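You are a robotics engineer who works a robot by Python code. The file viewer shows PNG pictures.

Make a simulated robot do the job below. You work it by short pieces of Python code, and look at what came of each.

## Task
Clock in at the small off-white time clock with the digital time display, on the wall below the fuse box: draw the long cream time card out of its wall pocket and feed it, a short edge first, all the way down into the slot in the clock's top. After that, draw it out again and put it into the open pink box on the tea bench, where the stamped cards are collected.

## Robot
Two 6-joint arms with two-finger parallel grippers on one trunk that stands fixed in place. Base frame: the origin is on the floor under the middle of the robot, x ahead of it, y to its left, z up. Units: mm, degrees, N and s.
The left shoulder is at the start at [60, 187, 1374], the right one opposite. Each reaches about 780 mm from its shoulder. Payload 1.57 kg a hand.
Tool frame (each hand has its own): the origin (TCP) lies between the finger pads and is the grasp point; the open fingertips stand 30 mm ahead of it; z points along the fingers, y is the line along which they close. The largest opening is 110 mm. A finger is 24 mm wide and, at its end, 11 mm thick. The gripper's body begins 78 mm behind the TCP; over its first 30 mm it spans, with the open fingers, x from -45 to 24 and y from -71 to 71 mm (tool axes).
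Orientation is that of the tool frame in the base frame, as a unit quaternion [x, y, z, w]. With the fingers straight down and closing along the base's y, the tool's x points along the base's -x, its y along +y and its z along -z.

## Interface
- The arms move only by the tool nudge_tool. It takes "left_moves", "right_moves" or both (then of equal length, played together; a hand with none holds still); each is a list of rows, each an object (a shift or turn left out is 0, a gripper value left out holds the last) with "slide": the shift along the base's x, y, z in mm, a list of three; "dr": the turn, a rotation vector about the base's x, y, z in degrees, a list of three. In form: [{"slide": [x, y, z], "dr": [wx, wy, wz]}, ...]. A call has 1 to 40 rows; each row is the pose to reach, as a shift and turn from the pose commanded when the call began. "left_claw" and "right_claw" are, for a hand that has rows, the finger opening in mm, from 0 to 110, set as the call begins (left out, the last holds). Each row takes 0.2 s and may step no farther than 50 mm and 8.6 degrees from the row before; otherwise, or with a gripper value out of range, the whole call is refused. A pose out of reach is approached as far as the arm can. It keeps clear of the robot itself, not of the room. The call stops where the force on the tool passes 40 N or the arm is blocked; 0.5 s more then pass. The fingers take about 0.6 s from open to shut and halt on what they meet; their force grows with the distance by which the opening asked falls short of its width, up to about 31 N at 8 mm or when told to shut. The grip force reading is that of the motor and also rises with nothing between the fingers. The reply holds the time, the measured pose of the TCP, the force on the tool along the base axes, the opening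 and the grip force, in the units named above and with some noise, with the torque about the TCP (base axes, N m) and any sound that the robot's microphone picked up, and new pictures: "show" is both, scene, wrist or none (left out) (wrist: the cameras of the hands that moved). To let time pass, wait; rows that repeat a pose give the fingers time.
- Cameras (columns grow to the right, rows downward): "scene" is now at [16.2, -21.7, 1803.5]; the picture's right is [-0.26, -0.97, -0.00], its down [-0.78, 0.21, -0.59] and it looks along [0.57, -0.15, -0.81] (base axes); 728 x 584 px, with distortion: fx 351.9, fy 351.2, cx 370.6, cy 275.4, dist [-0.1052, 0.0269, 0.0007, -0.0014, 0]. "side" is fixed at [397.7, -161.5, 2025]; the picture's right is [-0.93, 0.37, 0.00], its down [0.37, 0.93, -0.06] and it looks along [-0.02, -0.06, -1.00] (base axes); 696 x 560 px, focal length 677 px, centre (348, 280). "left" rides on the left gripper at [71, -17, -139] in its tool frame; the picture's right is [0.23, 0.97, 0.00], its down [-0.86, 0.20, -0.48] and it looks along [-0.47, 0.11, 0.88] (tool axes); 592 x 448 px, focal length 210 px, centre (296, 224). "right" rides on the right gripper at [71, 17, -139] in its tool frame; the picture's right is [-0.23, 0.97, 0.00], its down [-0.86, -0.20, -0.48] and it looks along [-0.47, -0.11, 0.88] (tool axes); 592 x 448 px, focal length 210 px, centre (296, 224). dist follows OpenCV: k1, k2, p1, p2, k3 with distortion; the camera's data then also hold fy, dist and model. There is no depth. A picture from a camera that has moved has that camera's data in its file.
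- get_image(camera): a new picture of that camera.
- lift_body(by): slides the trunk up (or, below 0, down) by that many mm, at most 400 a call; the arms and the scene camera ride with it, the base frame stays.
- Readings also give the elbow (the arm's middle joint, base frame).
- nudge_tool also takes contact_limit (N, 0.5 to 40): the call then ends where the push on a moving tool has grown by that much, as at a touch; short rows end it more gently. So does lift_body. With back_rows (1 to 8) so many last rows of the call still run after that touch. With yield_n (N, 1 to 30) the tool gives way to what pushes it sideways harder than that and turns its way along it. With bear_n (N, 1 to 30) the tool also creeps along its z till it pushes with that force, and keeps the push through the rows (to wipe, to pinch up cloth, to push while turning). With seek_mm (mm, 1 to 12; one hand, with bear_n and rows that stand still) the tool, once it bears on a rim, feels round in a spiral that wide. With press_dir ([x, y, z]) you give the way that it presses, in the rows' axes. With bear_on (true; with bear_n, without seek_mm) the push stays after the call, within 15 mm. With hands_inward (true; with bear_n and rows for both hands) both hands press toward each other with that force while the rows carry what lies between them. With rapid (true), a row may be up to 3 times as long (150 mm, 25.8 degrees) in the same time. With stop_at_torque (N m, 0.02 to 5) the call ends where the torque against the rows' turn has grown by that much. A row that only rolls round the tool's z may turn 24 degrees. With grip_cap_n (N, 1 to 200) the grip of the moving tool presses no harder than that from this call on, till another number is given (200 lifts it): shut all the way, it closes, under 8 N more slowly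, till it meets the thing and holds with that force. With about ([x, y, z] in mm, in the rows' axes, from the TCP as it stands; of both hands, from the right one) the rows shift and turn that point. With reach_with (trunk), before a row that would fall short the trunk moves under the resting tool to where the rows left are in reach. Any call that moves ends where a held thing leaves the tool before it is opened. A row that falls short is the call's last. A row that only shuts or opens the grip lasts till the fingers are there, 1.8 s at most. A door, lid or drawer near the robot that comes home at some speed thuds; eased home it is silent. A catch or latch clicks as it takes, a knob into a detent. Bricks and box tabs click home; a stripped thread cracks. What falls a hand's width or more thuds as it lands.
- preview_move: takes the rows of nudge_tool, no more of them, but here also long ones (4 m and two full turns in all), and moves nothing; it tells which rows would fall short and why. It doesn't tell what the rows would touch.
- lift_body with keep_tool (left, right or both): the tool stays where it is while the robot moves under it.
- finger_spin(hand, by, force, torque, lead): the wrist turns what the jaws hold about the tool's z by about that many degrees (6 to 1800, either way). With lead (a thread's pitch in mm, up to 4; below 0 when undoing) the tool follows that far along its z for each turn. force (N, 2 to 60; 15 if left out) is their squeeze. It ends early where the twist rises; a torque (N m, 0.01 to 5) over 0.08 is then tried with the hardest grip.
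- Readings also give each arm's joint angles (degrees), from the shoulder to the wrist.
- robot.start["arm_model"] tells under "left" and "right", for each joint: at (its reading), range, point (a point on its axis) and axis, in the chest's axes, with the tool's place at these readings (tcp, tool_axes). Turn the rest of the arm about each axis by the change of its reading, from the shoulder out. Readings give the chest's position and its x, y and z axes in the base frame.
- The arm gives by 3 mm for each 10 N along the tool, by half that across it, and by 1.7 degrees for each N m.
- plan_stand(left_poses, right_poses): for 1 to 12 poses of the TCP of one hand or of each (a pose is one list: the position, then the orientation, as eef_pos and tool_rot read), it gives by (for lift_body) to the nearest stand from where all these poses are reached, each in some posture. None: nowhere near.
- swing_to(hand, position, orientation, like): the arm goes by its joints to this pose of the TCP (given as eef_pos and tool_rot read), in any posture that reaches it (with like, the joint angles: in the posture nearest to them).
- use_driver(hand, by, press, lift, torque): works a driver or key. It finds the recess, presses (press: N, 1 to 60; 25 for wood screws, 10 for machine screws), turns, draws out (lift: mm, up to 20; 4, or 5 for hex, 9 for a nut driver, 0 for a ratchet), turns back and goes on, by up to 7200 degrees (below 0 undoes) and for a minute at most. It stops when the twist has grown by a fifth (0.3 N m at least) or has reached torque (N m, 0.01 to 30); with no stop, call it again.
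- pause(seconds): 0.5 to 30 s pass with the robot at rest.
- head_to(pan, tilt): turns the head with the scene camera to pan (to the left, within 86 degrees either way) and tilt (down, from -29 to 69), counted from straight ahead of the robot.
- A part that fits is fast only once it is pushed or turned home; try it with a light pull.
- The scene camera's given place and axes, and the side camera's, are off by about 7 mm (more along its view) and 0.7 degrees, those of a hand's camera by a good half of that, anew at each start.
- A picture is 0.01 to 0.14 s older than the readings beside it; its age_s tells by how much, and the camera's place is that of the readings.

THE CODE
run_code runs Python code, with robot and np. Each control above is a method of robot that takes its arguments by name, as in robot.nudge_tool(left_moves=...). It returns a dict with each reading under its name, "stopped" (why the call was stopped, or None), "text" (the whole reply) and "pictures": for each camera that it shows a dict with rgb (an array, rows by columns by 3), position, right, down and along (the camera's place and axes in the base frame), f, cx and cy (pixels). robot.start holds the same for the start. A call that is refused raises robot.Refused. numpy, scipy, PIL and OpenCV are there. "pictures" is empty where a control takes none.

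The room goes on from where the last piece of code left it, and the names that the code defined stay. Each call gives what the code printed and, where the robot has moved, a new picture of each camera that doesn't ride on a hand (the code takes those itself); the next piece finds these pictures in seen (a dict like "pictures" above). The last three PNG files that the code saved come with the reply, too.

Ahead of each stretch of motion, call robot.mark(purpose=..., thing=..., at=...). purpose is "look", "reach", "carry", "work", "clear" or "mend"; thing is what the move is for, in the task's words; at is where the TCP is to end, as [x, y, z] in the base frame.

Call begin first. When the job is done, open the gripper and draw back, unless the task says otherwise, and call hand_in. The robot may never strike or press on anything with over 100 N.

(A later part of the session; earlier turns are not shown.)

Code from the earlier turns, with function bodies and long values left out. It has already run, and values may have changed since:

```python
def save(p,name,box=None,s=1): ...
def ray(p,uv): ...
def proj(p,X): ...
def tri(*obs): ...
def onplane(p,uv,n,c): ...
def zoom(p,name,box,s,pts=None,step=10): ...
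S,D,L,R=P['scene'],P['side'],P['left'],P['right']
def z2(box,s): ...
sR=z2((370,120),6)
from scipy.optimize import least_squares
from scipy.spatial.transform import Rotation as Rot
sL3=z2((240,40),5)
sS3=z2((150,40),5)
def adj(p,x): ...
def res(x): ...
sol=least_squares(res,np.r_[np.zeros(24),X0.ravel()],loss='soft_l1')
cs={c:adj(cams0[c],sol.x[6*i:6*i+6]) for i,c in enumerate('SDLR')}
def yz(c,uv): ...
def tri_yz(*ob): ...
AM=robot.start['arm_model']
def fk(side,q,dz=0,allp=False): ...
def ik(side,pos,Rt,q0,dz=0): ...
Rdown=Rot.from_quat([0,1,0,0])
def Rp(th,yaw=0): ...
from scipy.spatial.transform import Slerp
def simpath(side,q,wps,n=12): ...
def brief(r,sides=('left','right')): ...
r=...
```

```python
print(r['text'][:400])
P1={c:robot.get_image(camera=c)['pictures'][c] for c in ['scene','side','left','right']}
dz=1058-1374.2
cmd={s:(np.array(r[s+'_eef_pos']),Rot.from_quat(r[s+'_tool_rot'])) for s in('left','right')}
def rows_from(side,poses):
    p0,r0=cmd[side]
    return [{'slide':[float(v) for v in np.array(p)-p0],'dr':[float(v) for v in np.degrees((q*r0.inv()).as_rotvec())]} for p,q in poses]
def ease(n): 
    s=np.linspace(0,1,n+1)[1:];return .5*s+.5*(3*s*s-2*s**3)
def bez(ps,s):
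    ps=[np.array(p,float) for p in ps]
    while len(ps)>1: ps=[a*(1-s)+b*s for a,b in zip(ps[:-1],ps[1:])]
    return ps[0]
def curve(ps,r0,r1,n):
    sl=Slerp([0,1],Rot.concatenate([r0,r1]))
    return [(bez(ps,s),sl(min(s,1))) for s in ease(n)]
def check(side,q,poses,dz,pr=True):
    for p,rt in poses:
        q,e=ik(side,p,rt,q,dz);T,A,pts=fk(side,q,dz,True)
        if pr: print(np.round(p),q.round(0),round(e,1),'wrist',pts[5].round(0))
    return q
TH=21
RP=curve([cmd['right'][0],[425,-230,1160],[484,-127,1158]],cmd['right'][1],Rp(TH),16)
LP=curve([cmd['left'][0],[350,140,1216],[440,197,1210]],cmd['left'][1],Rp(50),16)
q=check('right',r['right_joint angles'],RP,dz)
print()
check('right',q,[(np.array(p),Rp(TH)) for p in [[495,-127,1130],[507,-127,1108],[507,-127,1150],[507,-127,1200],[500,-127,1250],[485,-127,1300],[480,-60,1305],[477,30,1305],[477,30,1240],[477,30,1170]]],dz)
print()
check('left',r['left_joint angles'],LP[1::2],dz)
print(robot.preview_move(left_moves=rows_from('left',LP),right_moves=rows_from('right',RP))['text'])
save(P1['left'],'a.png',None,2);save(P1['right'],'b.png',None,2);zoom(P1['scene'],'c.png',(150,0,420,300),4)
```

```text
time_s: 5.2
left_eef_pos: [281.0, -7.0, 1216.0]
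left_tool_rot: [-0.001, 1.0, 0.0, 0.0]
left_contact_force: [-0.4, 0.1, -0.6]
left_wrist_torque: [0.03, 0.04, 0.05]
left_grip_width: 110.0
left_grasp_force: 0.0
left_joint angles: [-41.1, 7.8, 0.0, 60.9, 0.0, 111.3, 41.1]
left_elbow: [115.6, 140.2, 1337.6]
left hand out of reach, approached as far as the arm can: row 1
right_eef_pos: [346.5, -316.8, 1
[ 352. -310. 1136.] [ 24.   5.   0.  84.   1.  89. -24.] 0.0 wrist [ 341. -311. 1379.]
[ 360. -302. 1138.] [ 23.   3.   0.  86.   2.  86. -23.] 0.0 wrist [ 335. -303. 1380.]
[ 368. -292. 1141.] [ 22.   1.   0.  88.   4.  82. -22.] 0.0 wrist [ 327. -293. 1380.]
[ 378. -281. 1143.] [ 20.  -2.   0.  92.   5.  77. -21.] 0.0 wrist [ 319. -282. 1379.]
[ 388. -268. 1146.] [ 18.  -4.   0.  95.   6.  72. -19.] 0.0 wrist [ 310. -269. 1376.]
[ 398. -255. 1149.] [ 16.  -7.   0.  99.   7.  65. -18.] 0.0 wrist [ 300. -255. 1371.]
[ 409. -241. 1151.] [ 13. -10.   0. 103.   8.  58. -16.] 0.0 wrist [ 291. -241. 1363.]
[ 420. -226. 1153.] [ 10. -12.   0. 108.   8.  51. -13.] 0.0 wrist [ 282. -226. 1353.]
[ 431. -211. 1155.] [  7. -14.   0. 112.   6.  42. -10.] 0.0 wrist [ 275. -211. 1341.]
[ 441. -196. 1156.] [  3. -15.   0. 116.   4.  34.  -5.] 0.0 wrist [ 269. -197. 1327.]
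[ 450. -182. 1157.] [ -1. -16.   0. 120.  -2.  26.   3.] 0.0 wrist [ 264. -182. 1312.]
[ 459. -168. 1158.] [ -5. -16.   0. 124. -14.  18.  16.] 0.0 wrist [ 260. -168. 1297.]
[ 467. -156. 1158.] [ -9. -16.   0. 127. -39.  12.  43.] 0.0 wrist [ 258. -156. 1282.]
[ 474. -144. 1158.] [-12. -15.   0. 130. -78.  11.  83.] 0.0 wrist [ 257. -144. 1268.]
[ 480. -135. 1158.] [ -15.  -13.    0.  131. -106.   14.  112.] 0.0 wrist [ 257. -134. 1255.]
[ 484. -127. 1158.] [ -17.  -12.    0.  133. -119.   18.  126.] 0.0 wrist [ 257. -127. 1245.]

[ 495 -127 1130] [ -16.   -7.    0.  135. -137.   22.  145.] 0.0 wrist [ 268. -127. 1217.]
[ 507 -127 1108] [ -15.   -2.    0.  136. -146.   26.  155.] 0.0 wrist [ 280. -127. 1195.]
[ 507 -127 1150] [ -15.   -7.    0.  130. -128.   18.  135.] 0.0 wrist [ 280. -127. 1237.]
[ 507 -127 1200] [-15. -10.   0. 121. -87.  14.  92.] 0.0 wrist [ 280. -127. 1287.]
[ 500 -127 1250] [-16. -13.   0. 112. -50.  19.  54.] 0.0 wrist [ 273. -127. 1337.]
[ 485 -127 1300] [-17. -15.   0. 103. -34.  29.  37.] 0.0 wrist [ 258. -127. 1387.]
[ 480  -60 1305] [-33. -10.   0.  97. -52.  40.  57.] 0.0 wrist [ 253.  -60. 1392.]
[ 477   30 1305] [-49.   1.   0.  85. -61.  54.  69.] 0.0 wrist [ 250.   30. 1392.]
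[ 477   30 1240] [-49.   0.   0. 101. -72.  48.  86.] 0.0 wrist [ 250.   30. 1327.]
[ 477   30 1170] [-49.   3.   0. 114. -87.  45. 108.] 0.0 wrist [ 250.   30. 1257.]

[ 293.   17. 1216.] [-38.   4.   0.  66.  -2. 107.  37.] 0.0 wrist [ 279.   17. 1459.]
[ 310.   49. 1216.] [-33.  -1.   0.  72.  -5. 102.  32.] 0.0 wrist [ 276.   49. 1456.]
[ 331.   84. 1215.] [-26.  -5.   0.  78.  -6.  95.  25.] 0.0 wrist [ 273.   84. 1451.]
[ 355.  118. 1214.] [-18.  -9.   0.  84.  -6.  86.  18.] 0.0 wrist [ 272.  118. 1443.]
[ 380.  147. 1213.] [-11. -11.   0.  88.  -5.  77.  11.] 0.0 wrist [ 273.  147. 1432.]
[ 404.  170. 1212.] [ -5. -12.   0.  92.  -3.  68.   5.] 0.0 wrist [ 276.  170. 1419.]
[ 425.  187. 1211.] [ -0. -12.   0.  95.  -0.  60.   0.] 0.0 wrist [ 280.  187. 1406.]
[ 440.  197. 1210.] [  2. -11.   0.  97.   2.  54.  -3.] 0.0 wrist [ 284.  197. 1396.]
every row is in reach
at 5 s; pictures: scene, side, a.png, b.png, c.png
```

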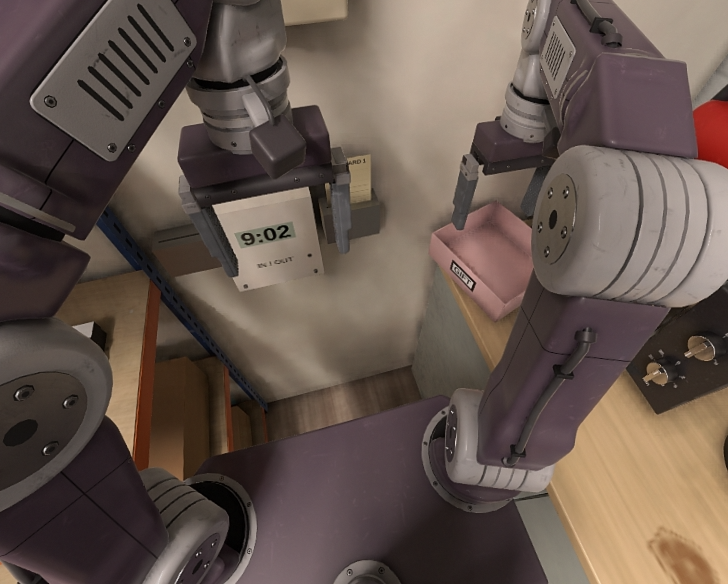

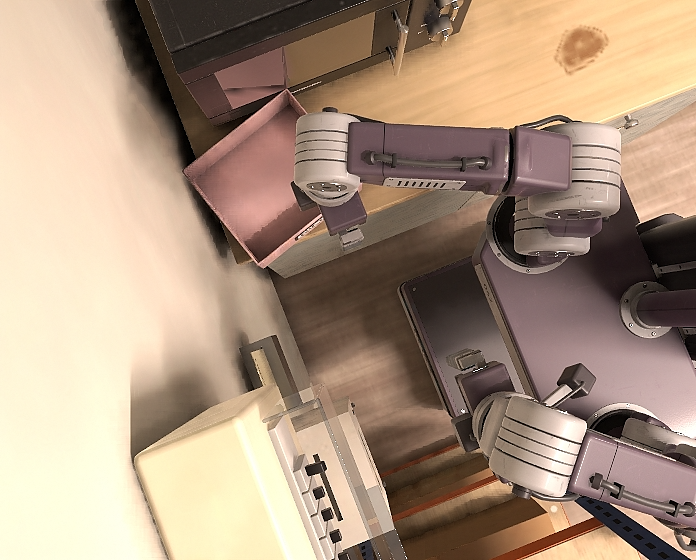

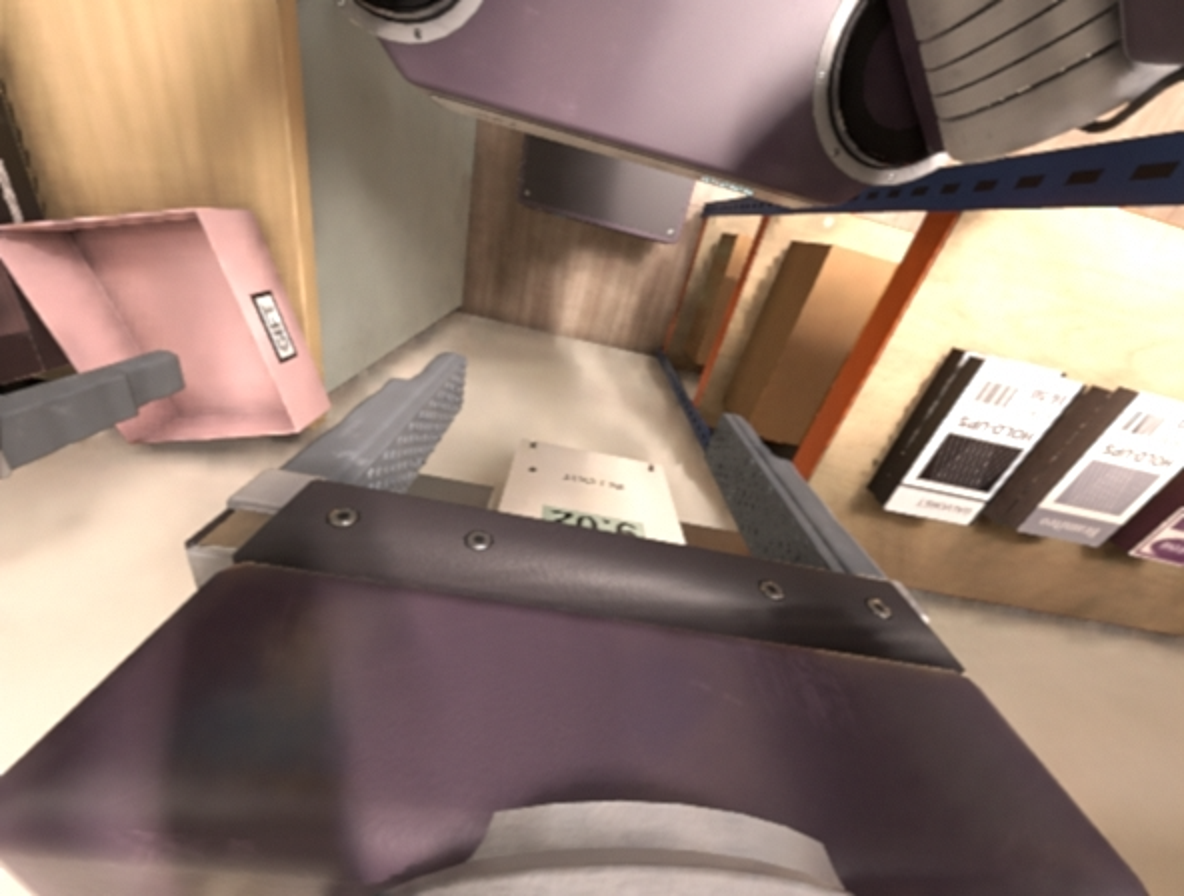

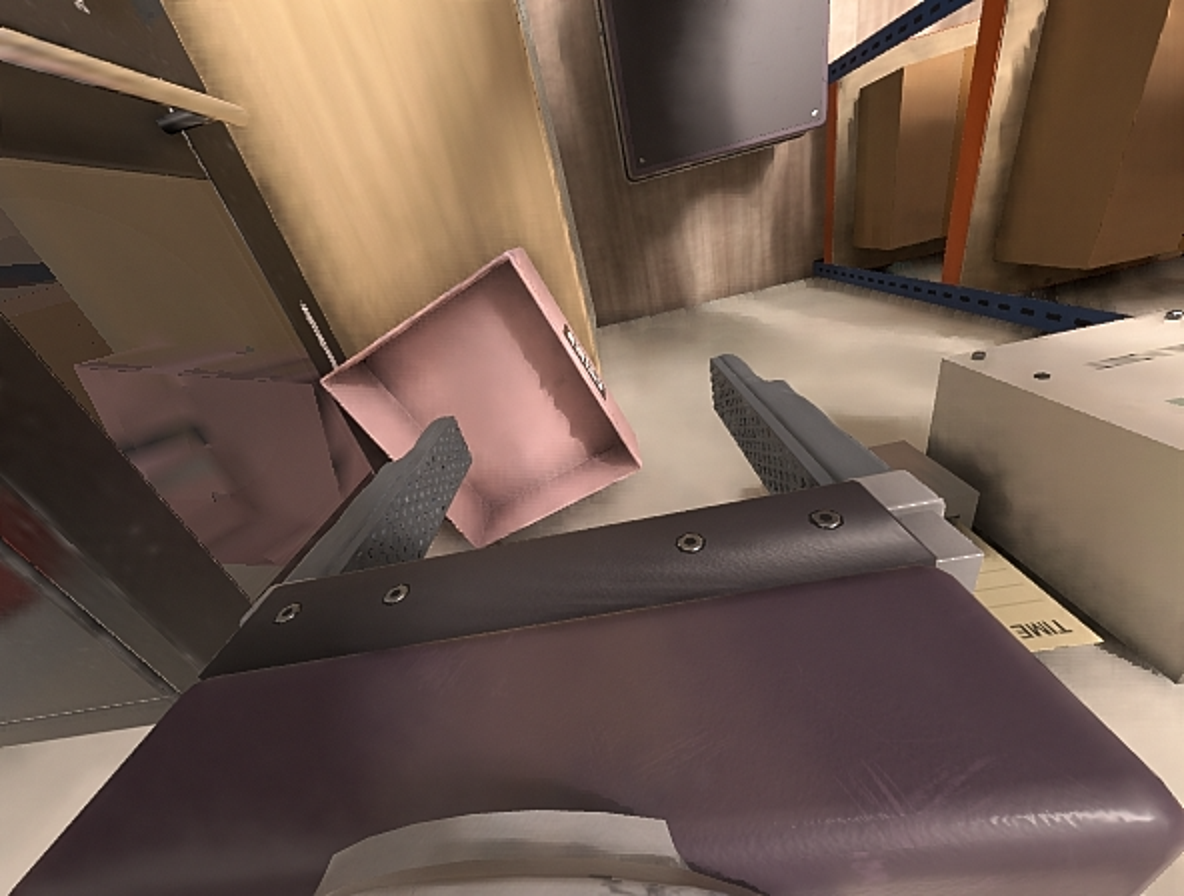

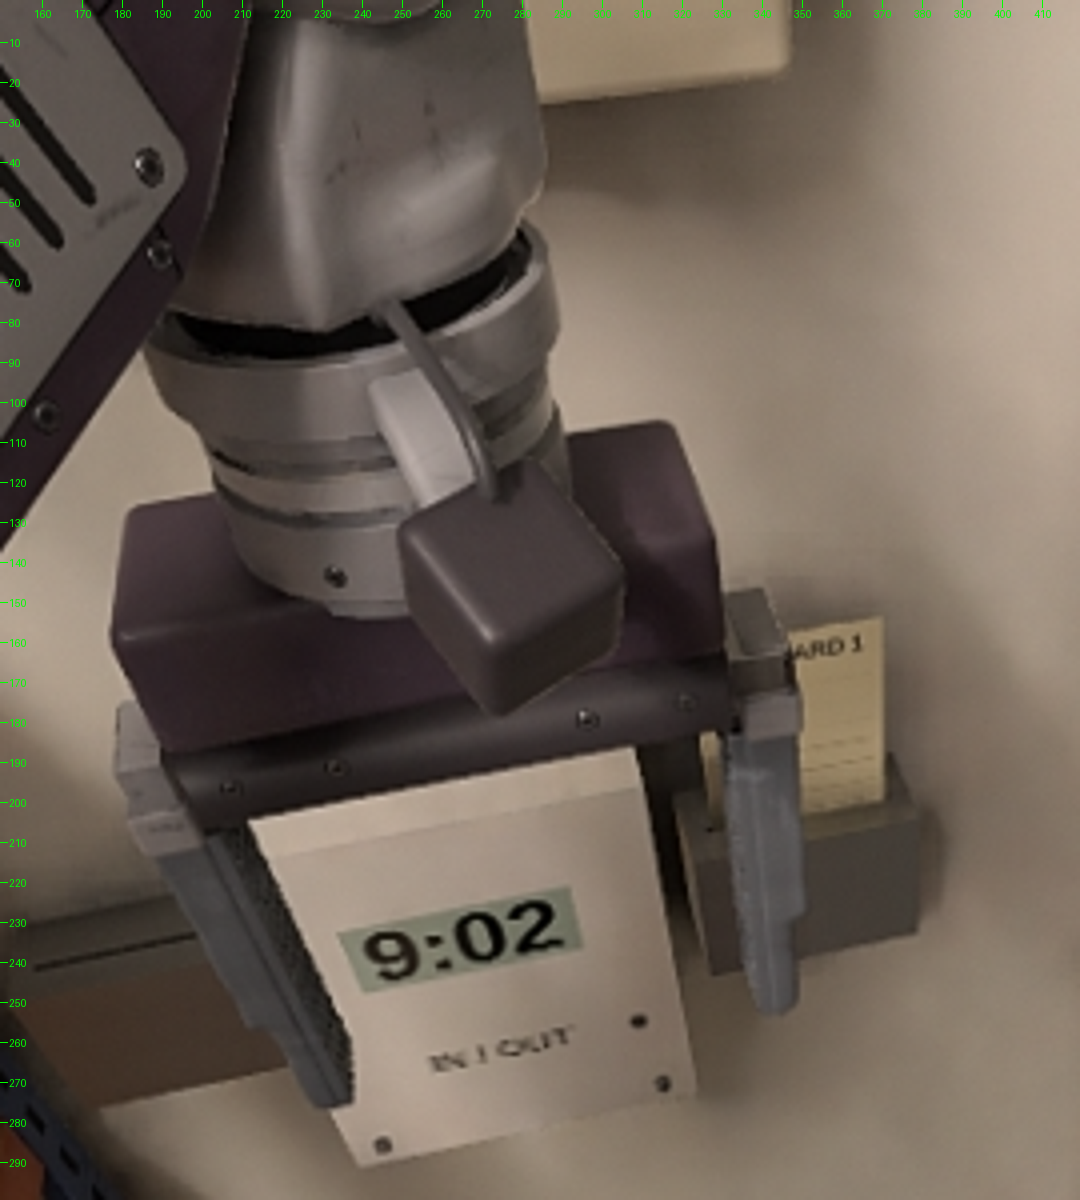

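```python
xs={c:sol.x[6*i:6*i+6] for i,c in enumerate('SDLR')}
S1=adj(P1['scene'],xs['S'])
print('fuse bottom',onplane(S1,(343,19.5),[1,0,0],479),onplane(S1,(286,25.5),[1,0,0],479))
def retime(side,q,fn,dz,n=None,dp=32,dr=6.5,dq=14,N=80):
    ss=np.linspace(0,1,N+1);c=[0];pp,rr=fn(0);q=np.array(q,float)
    for s in ss[1:]:
        p,rt=fn(s);q2,e=ik(side,p,rt,q,dz)
        c.append(c[-1]+np.linalg.norm([np.linalg.norm(p-pp)/dp,np.degrees((rt*rr.inv()).magnitude())/dr,np.abs(q2-q).max()/dq],4))
        pp,rr,q=p,rt,q2
    n=n or int(np.ceil(c[-1]*1.2))
    return np.interp(ease(n)*c[-1],c,ss)
def mk(ps,r0,r1):
    sl=Slerp([0,1],Rot.concatenate([r0,r1]));return lambda s:(bez(ps,s),sl(min(max(s,0),1)))
fR=mk([cmd['right'][0],[425,-195,1160],[484,-127,1158]],cmd['right'][1],Rp(TH))
ss=retime('right',r['right_joint angles'],fR,dz)
RP=[fR(s) for s in ss]
LP=curve([cmd['left'][0],[350,140,1216],[440,197,1210]],cmd['left'][1],Rp(50),15)
LP+= [LP[-1]]*(len(RP)-len(LP))
q=check('right',r['right_joint angles'],RP,dz)
pv=robot.preview_move(left_moves=rows_from('left',LP),right_moves=rows_from('right',RP))['text'];print(pv)
def go(R_=None,L_=None,**k):
    a={}
    if R_: a['right_moves']=rows_from('right',R_)
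    if L_: a['left_moves']=rows_from('left',L_)
    r=robot.nudge_tool(**a,**k)
    for s,Pp in(('right',R_),('left',L_)):
        if Pp: cmd[s]=(np.array(Pp[-1][0],float),Pp[-1][1]) if not r['stopped'] else (np.array(r[s+'_eef_pos']),Rot.from_quat(r[s+'_tool_rot']))
    brief(r,[s for s,Pp in(('right',R_),('left',L_)) if Pp])
    print([l for l in r['text'].split('\n') if not l.startswith(('left_','right_','time_s','chest','trunk t','head pan'))])
    return r
if pv.startswith('every row'):
    robot.mark(purpose='reach',thing='time card',at=[484,-127,1158])
    r=go(RP,LP,right_claw=102)
    P2={c:robot.get_image(camera=c)['pictures'][c] for c in ['scene','side','left','right']};r2=r
    save(P2['left'],'a.png',None,2);save(P2['right'],'b.png',None,2)
```

```text
fuse bottom [ 479.         -122.82553929 1351.20075691] [ 479.          -56.7140893  1351.03011668]
[ 352. -308. 1136.] [ 23.   5.   0.  84.   1.  89. -23.] 0.0 wrist [ 341. -308. 1379.]
[ 360. -296. 1138.] [ 22.   3.   0.  87.   2.  86. -22.] 0.0 wrist [ 335. -297. 1380.]
[ 368. -284. 1141.] [ 20.   0.   0.  89.   4.  82. -20.] 0.0 wrist [ 327. -284. 1380.]
[ 378. -269. 1143.] [ 18.  -2.   0.  92.   5.  77. -18.] 0.0 wrist [ 319. -270. 1379.]
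[ 388. -254. 1146.] [ 15.  -5.   0.  96.   5.  71. -16.] 0.0 wrist [ 309. -255. 1376.]
[ 399. -239. 1149.] [ 12.  -8.   0. 100.   6.  65. -14.] 0.0 wrist [ 300. -239. 1371.]
[ 410. -223. 1151.] [  9. -10.   0. 104.   5.  57. -11.] 0.0 wrist [ 291. -223. 1363.]
[ 421. -207. 1153.] [  5. -13.   0. 109.   4.  49.  -7.] 0.0 wrist [ 282. -207. 1352.]
[ 433. -191. 1155.] [  1. -14.   0. 113.   2.  41.  -2.] 0.0 wrist [ 274. -192. 1339.]
[ 444. -177. 1156.] [ -3. -16.   0. 118.  -4.  31.   5.] 0.0 wrist [ 267. -177. 1323.]
[ 454. -163. 1157.] [ -7. -16.   0. 122. -13.  23.  16.] 0.0 wrist [ 262. -164. 1306.]
[ 461. -155. 1158.] [ -9. -16.   0. 124. -25.  17.  30.] 0.0 wrist [ 260. -155. 1294.]
[ 465. -149. 1158.] [-11. -16.   0. 126. -38.  15.  43.] 0.0 wrist [ 258. -149. 1285.]
[ 469. -145. 1158.] [-12. -15.   0. 127. -51.  13.  57.] 0.0 wrist [ 258. -145. 1279.]
[ 471. -142. 1158.] [-13. -15.   0. 128. -64.  12.  69.] 0.0 wrist [ 257. -142. 1274.]
[ 473. -139. 1158.] [-13. -14.   0. 129. -76.  12.  81.] 0.0 wrist [ 257. -139. 1269.]
[ 476. -137. 1158.] [-14. -14.   0. 130. -87.  13.  93.] 0.0 wrist [ 257. -137. 1264.]
[ 478. -134. 1158.] [-15. -14.   0. 131. -97.  14. 103.] 0.0 wrist [ 257. -134. 1260.]
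[ 480. -132. 1158.] [ -16.  -13.    0.  131. -105.   15.  112.] 0.0 wrist [ 257. -132. 1255.]
[ 482. -129. 1158.] [ -16.  -13.    0.  132. -113.   16.  120.] 0.0 wrist [ 257. -129. 1250.]
[ 484. -127. 1158.] [ -17.  -12.    0.  133. -119.   18.  126.] 0.0 wrist [ 257. -127. 1245.]
every row is in reach
t 9.9 stopped None chest [-0.0, -0.6, 1058.1]
right [485.0, -123.7, 1156.8] [0.001, 0.825, 0.0, 0.566] F [-0.8, 0.2, -0.6] T [-0.01, 0.01, -0.01] w 102.2 0.0 q [-17.7, -11.7, 0.0, 132.4, -116.7, 18.6, 124.6]
left [439.6, 198.7, 1210.4] [0.0, 0.939, 0.003, 0.343] F [0.2, 0.1, 0.5] T [-0.01, 0.0, 0.02] w 110.0 0.0 q [3.0, -11.7, 0.0, 97.8, 2.2, 53.8, -3.8]
["left joints allow a turn about the tool's z of: [170.0, -170.0]", "right joints allow a turn about the tool's z of: [50.0, -300.0]"]
at 10 s; pictures: scene, side, a.png, b.png
```

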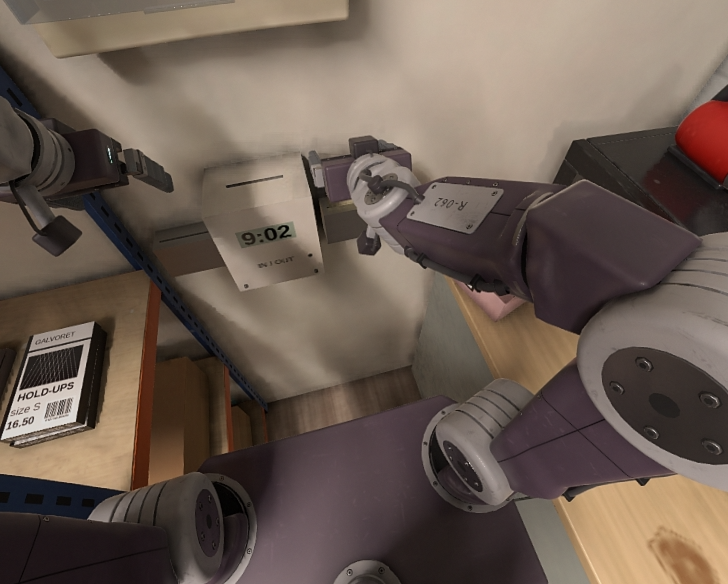

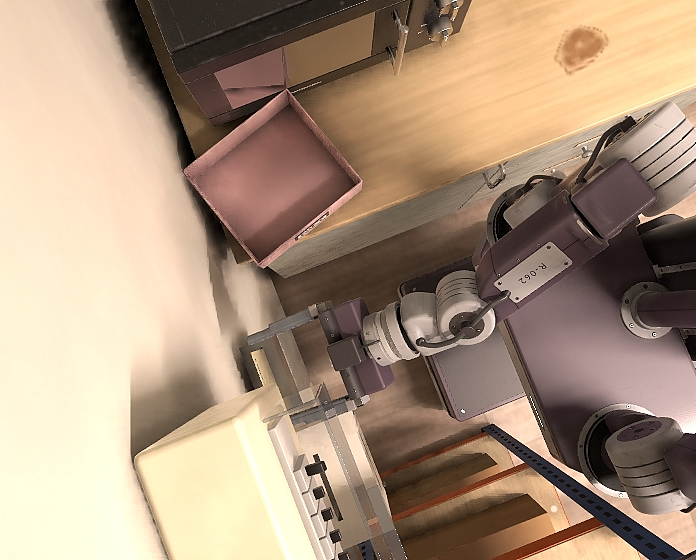

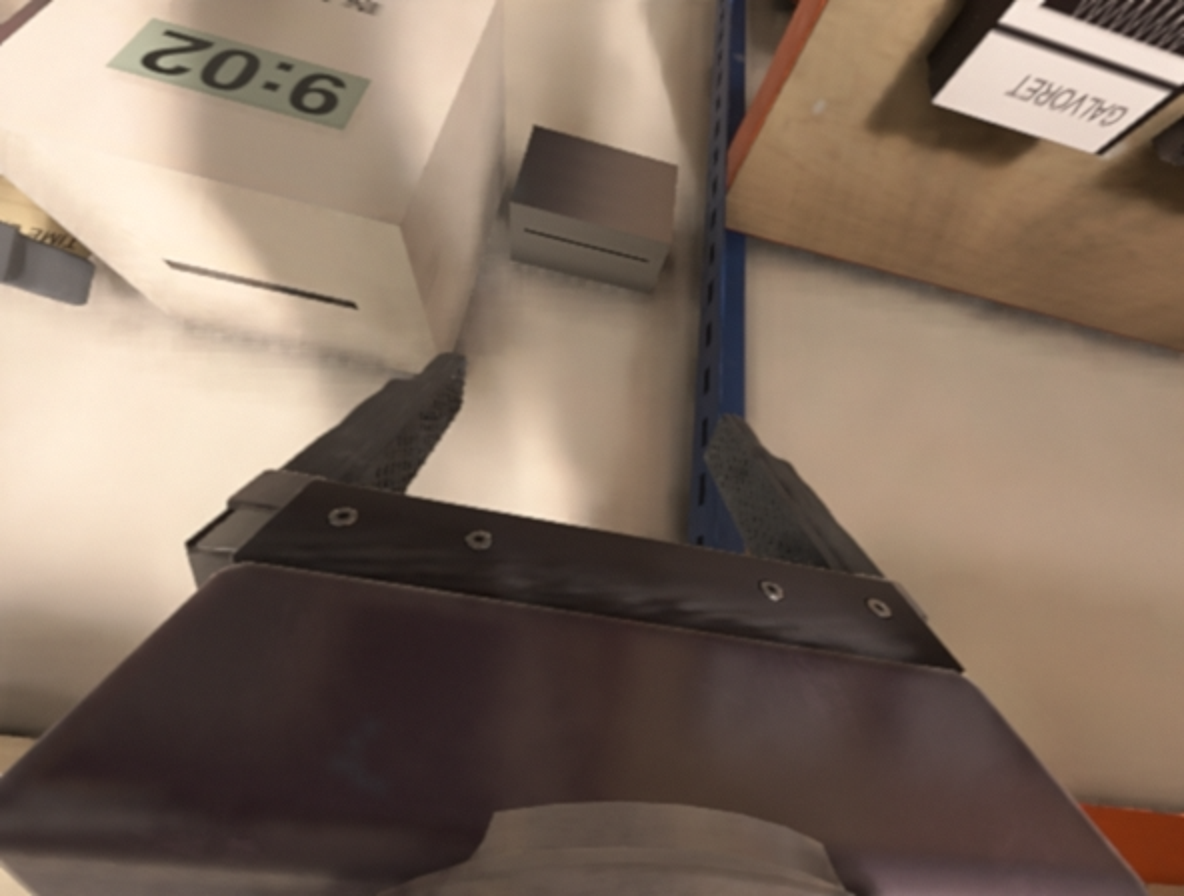

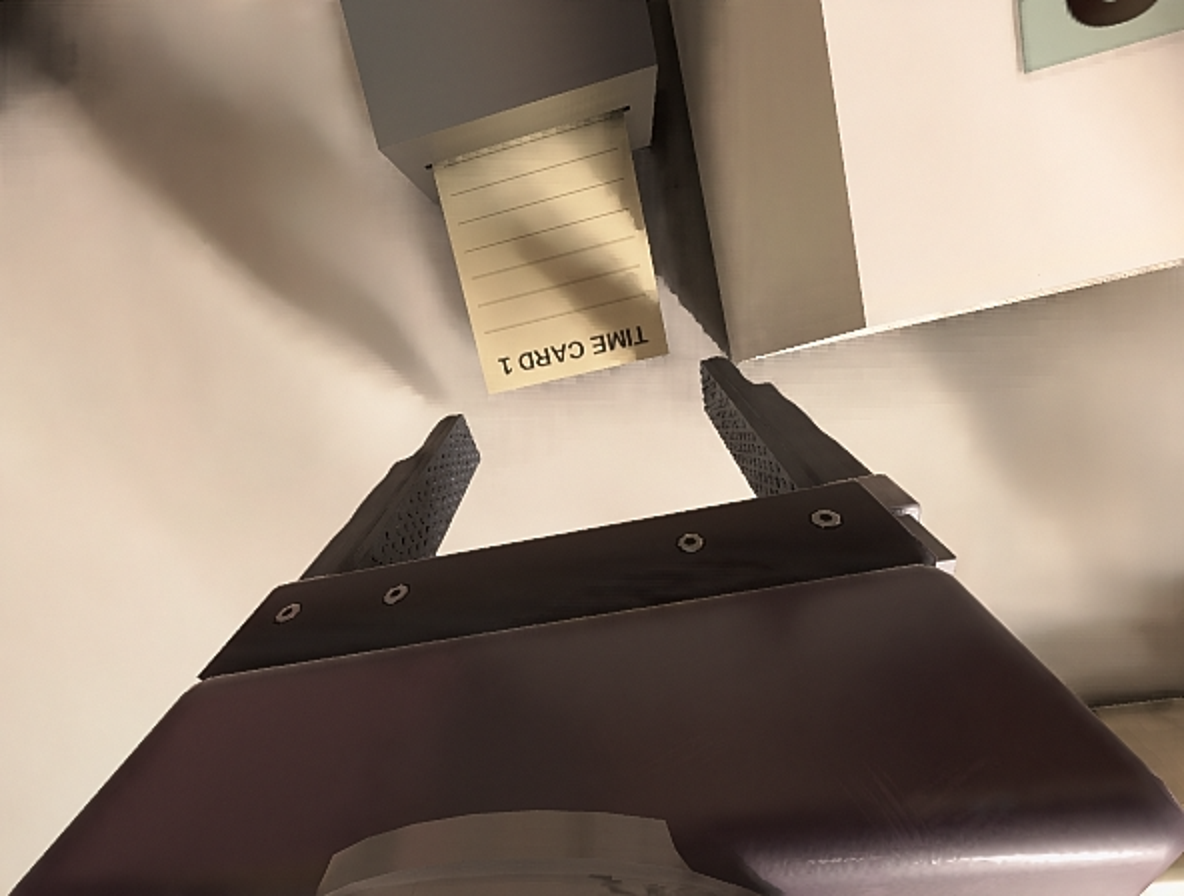

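```python
zoom(P2['right'],'a.png',(170,0,450,240),4.6)
zoom(P2['left'],'b.png',(0,0,250,200),5)
zoom(P2['scene'],'c.png',(180,130,400,300),6)
```

```text
at 10 s; pictures: a.png, b.png, c.png
```

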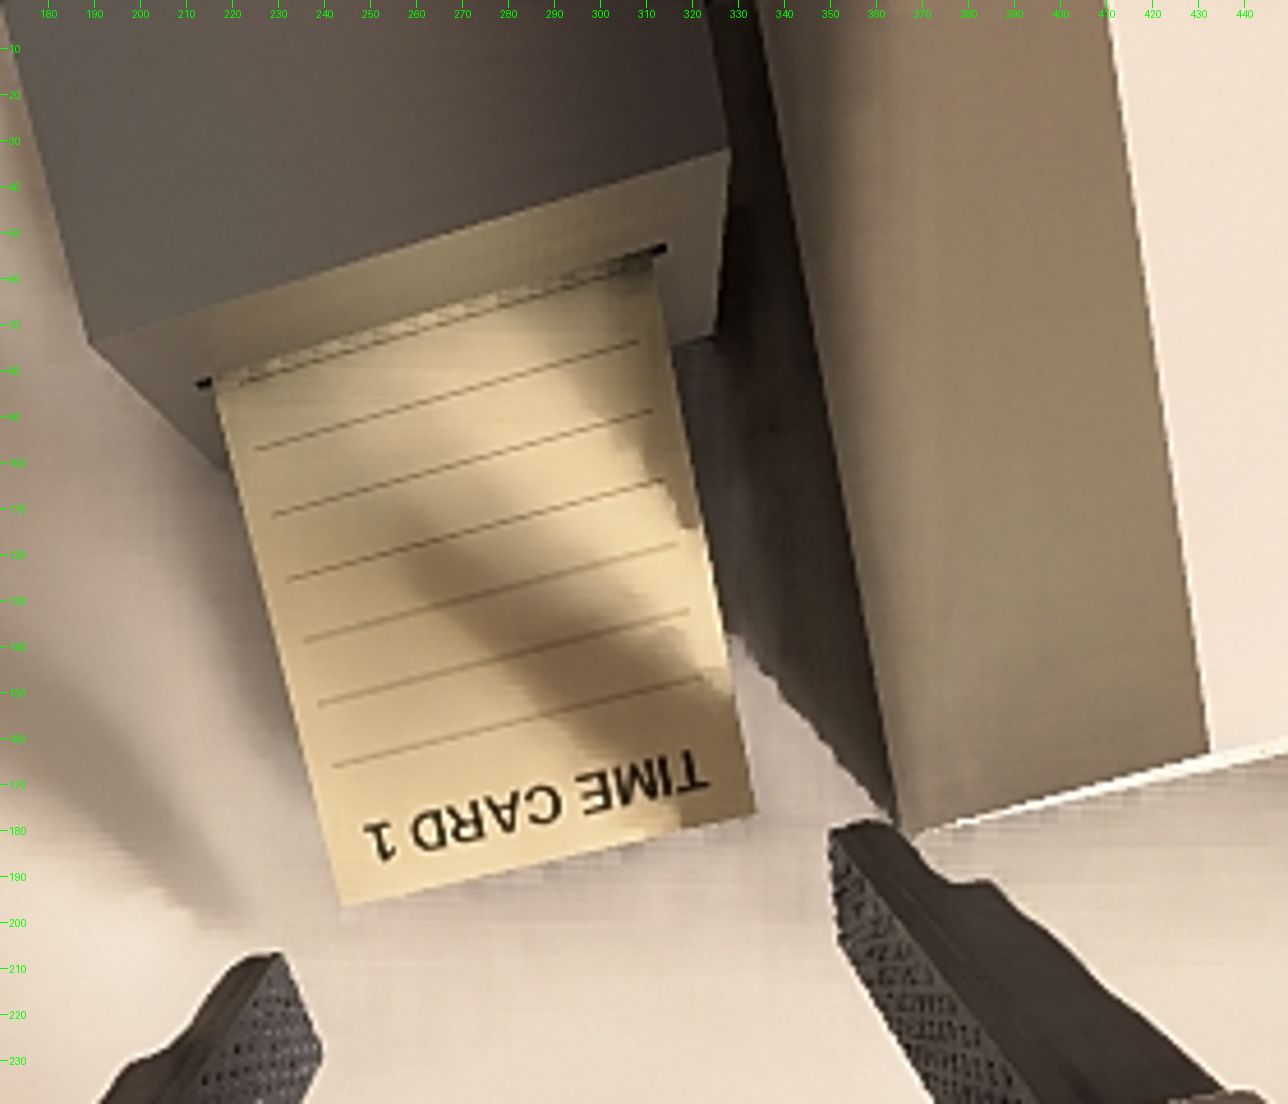

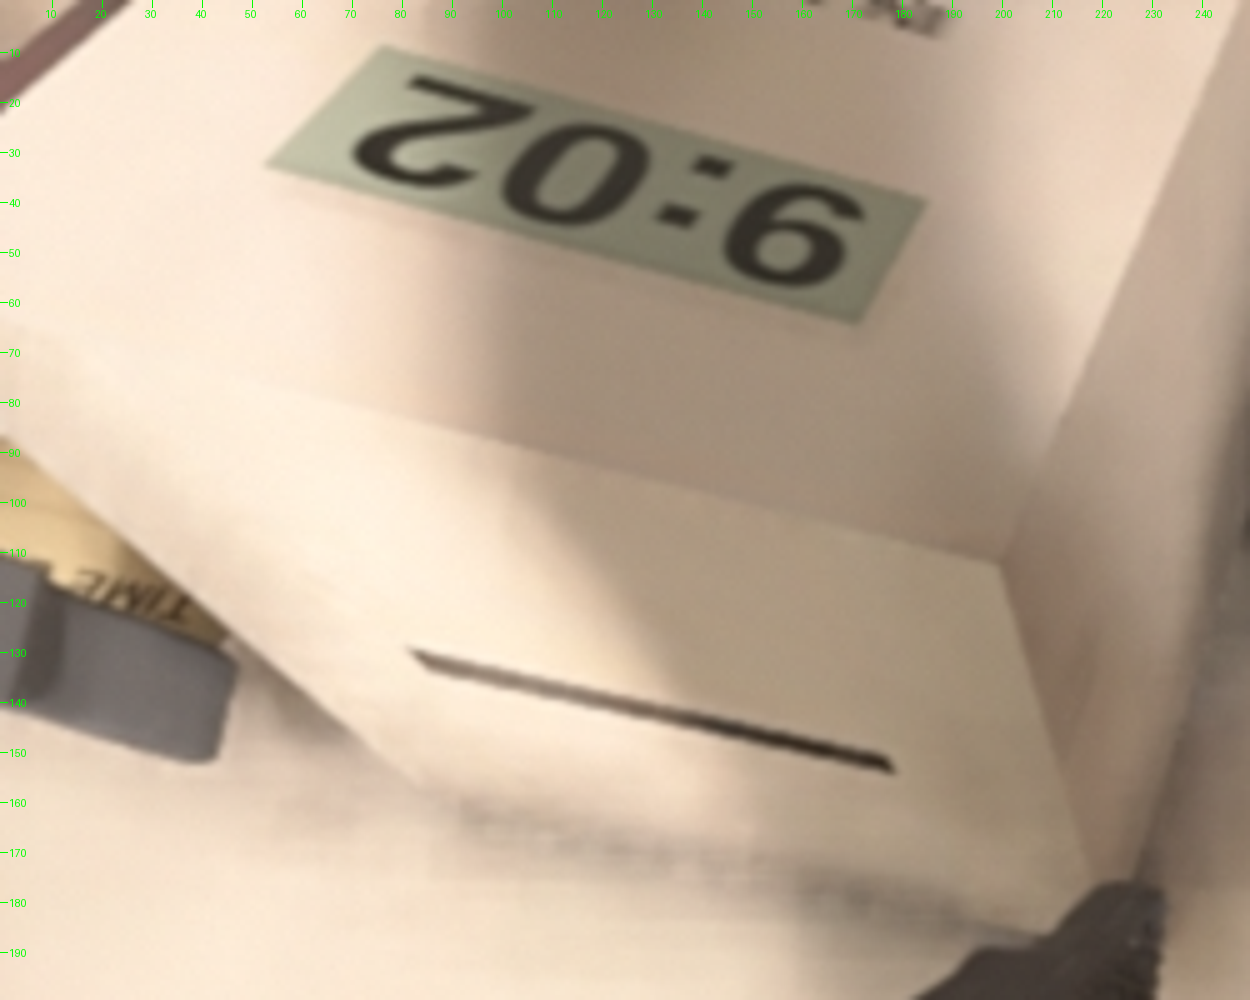

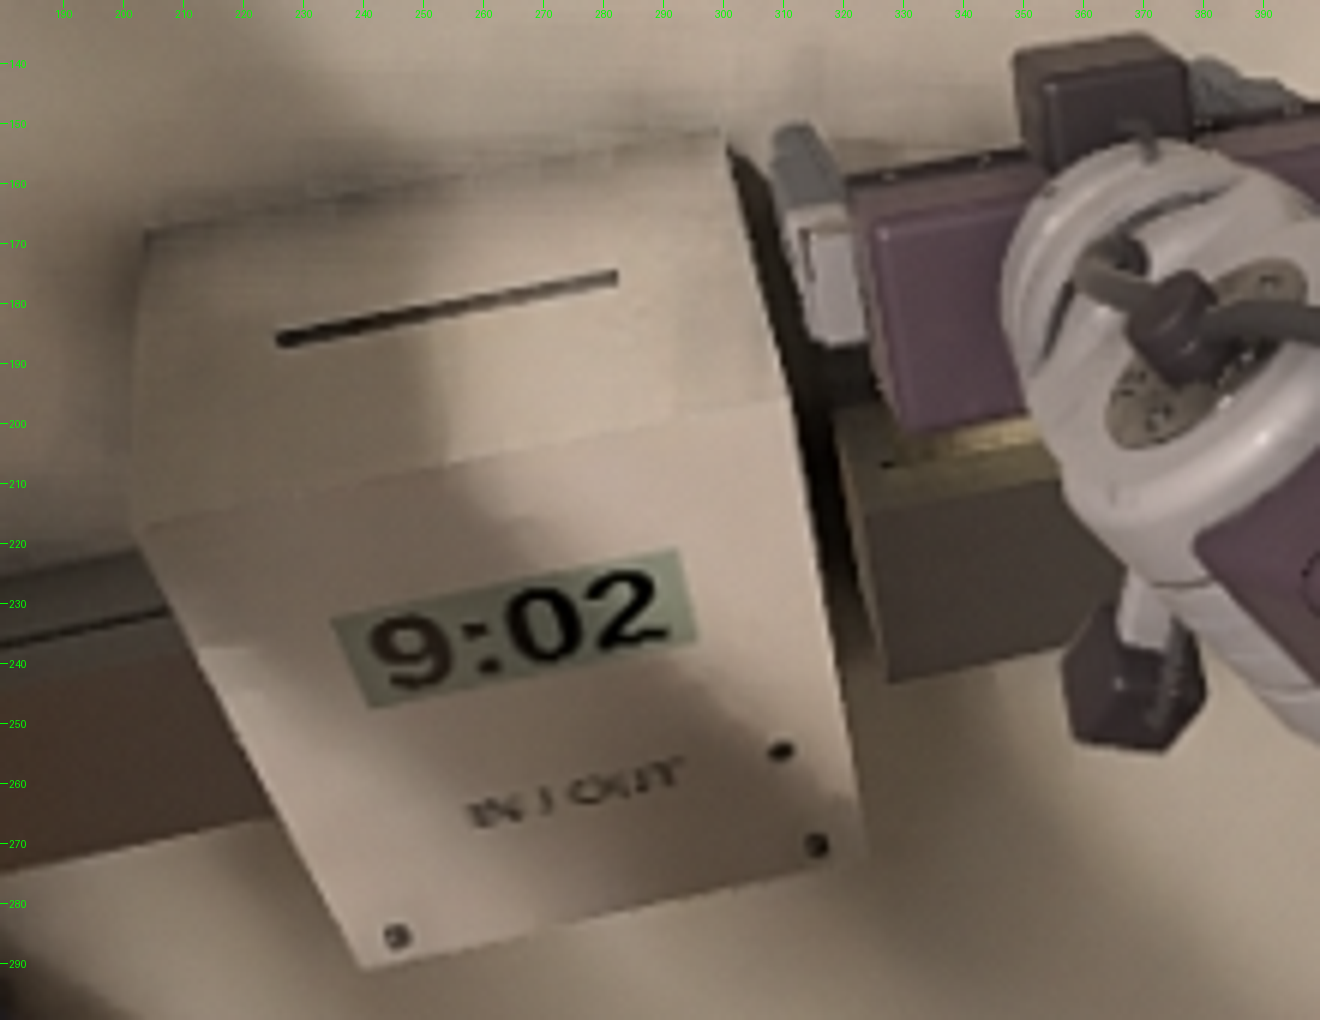

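```python
zoom(P1['right'],'a.png',(400,140,592,350),6)
zoom(P1['right'],'b.png',(150,110,400,290),5)
zoom(P2['side'],'c.png',(170,80,400,430),3.6,step=20)
```

```text
at 10 s; pictures: a.png, b.png, c.png
```

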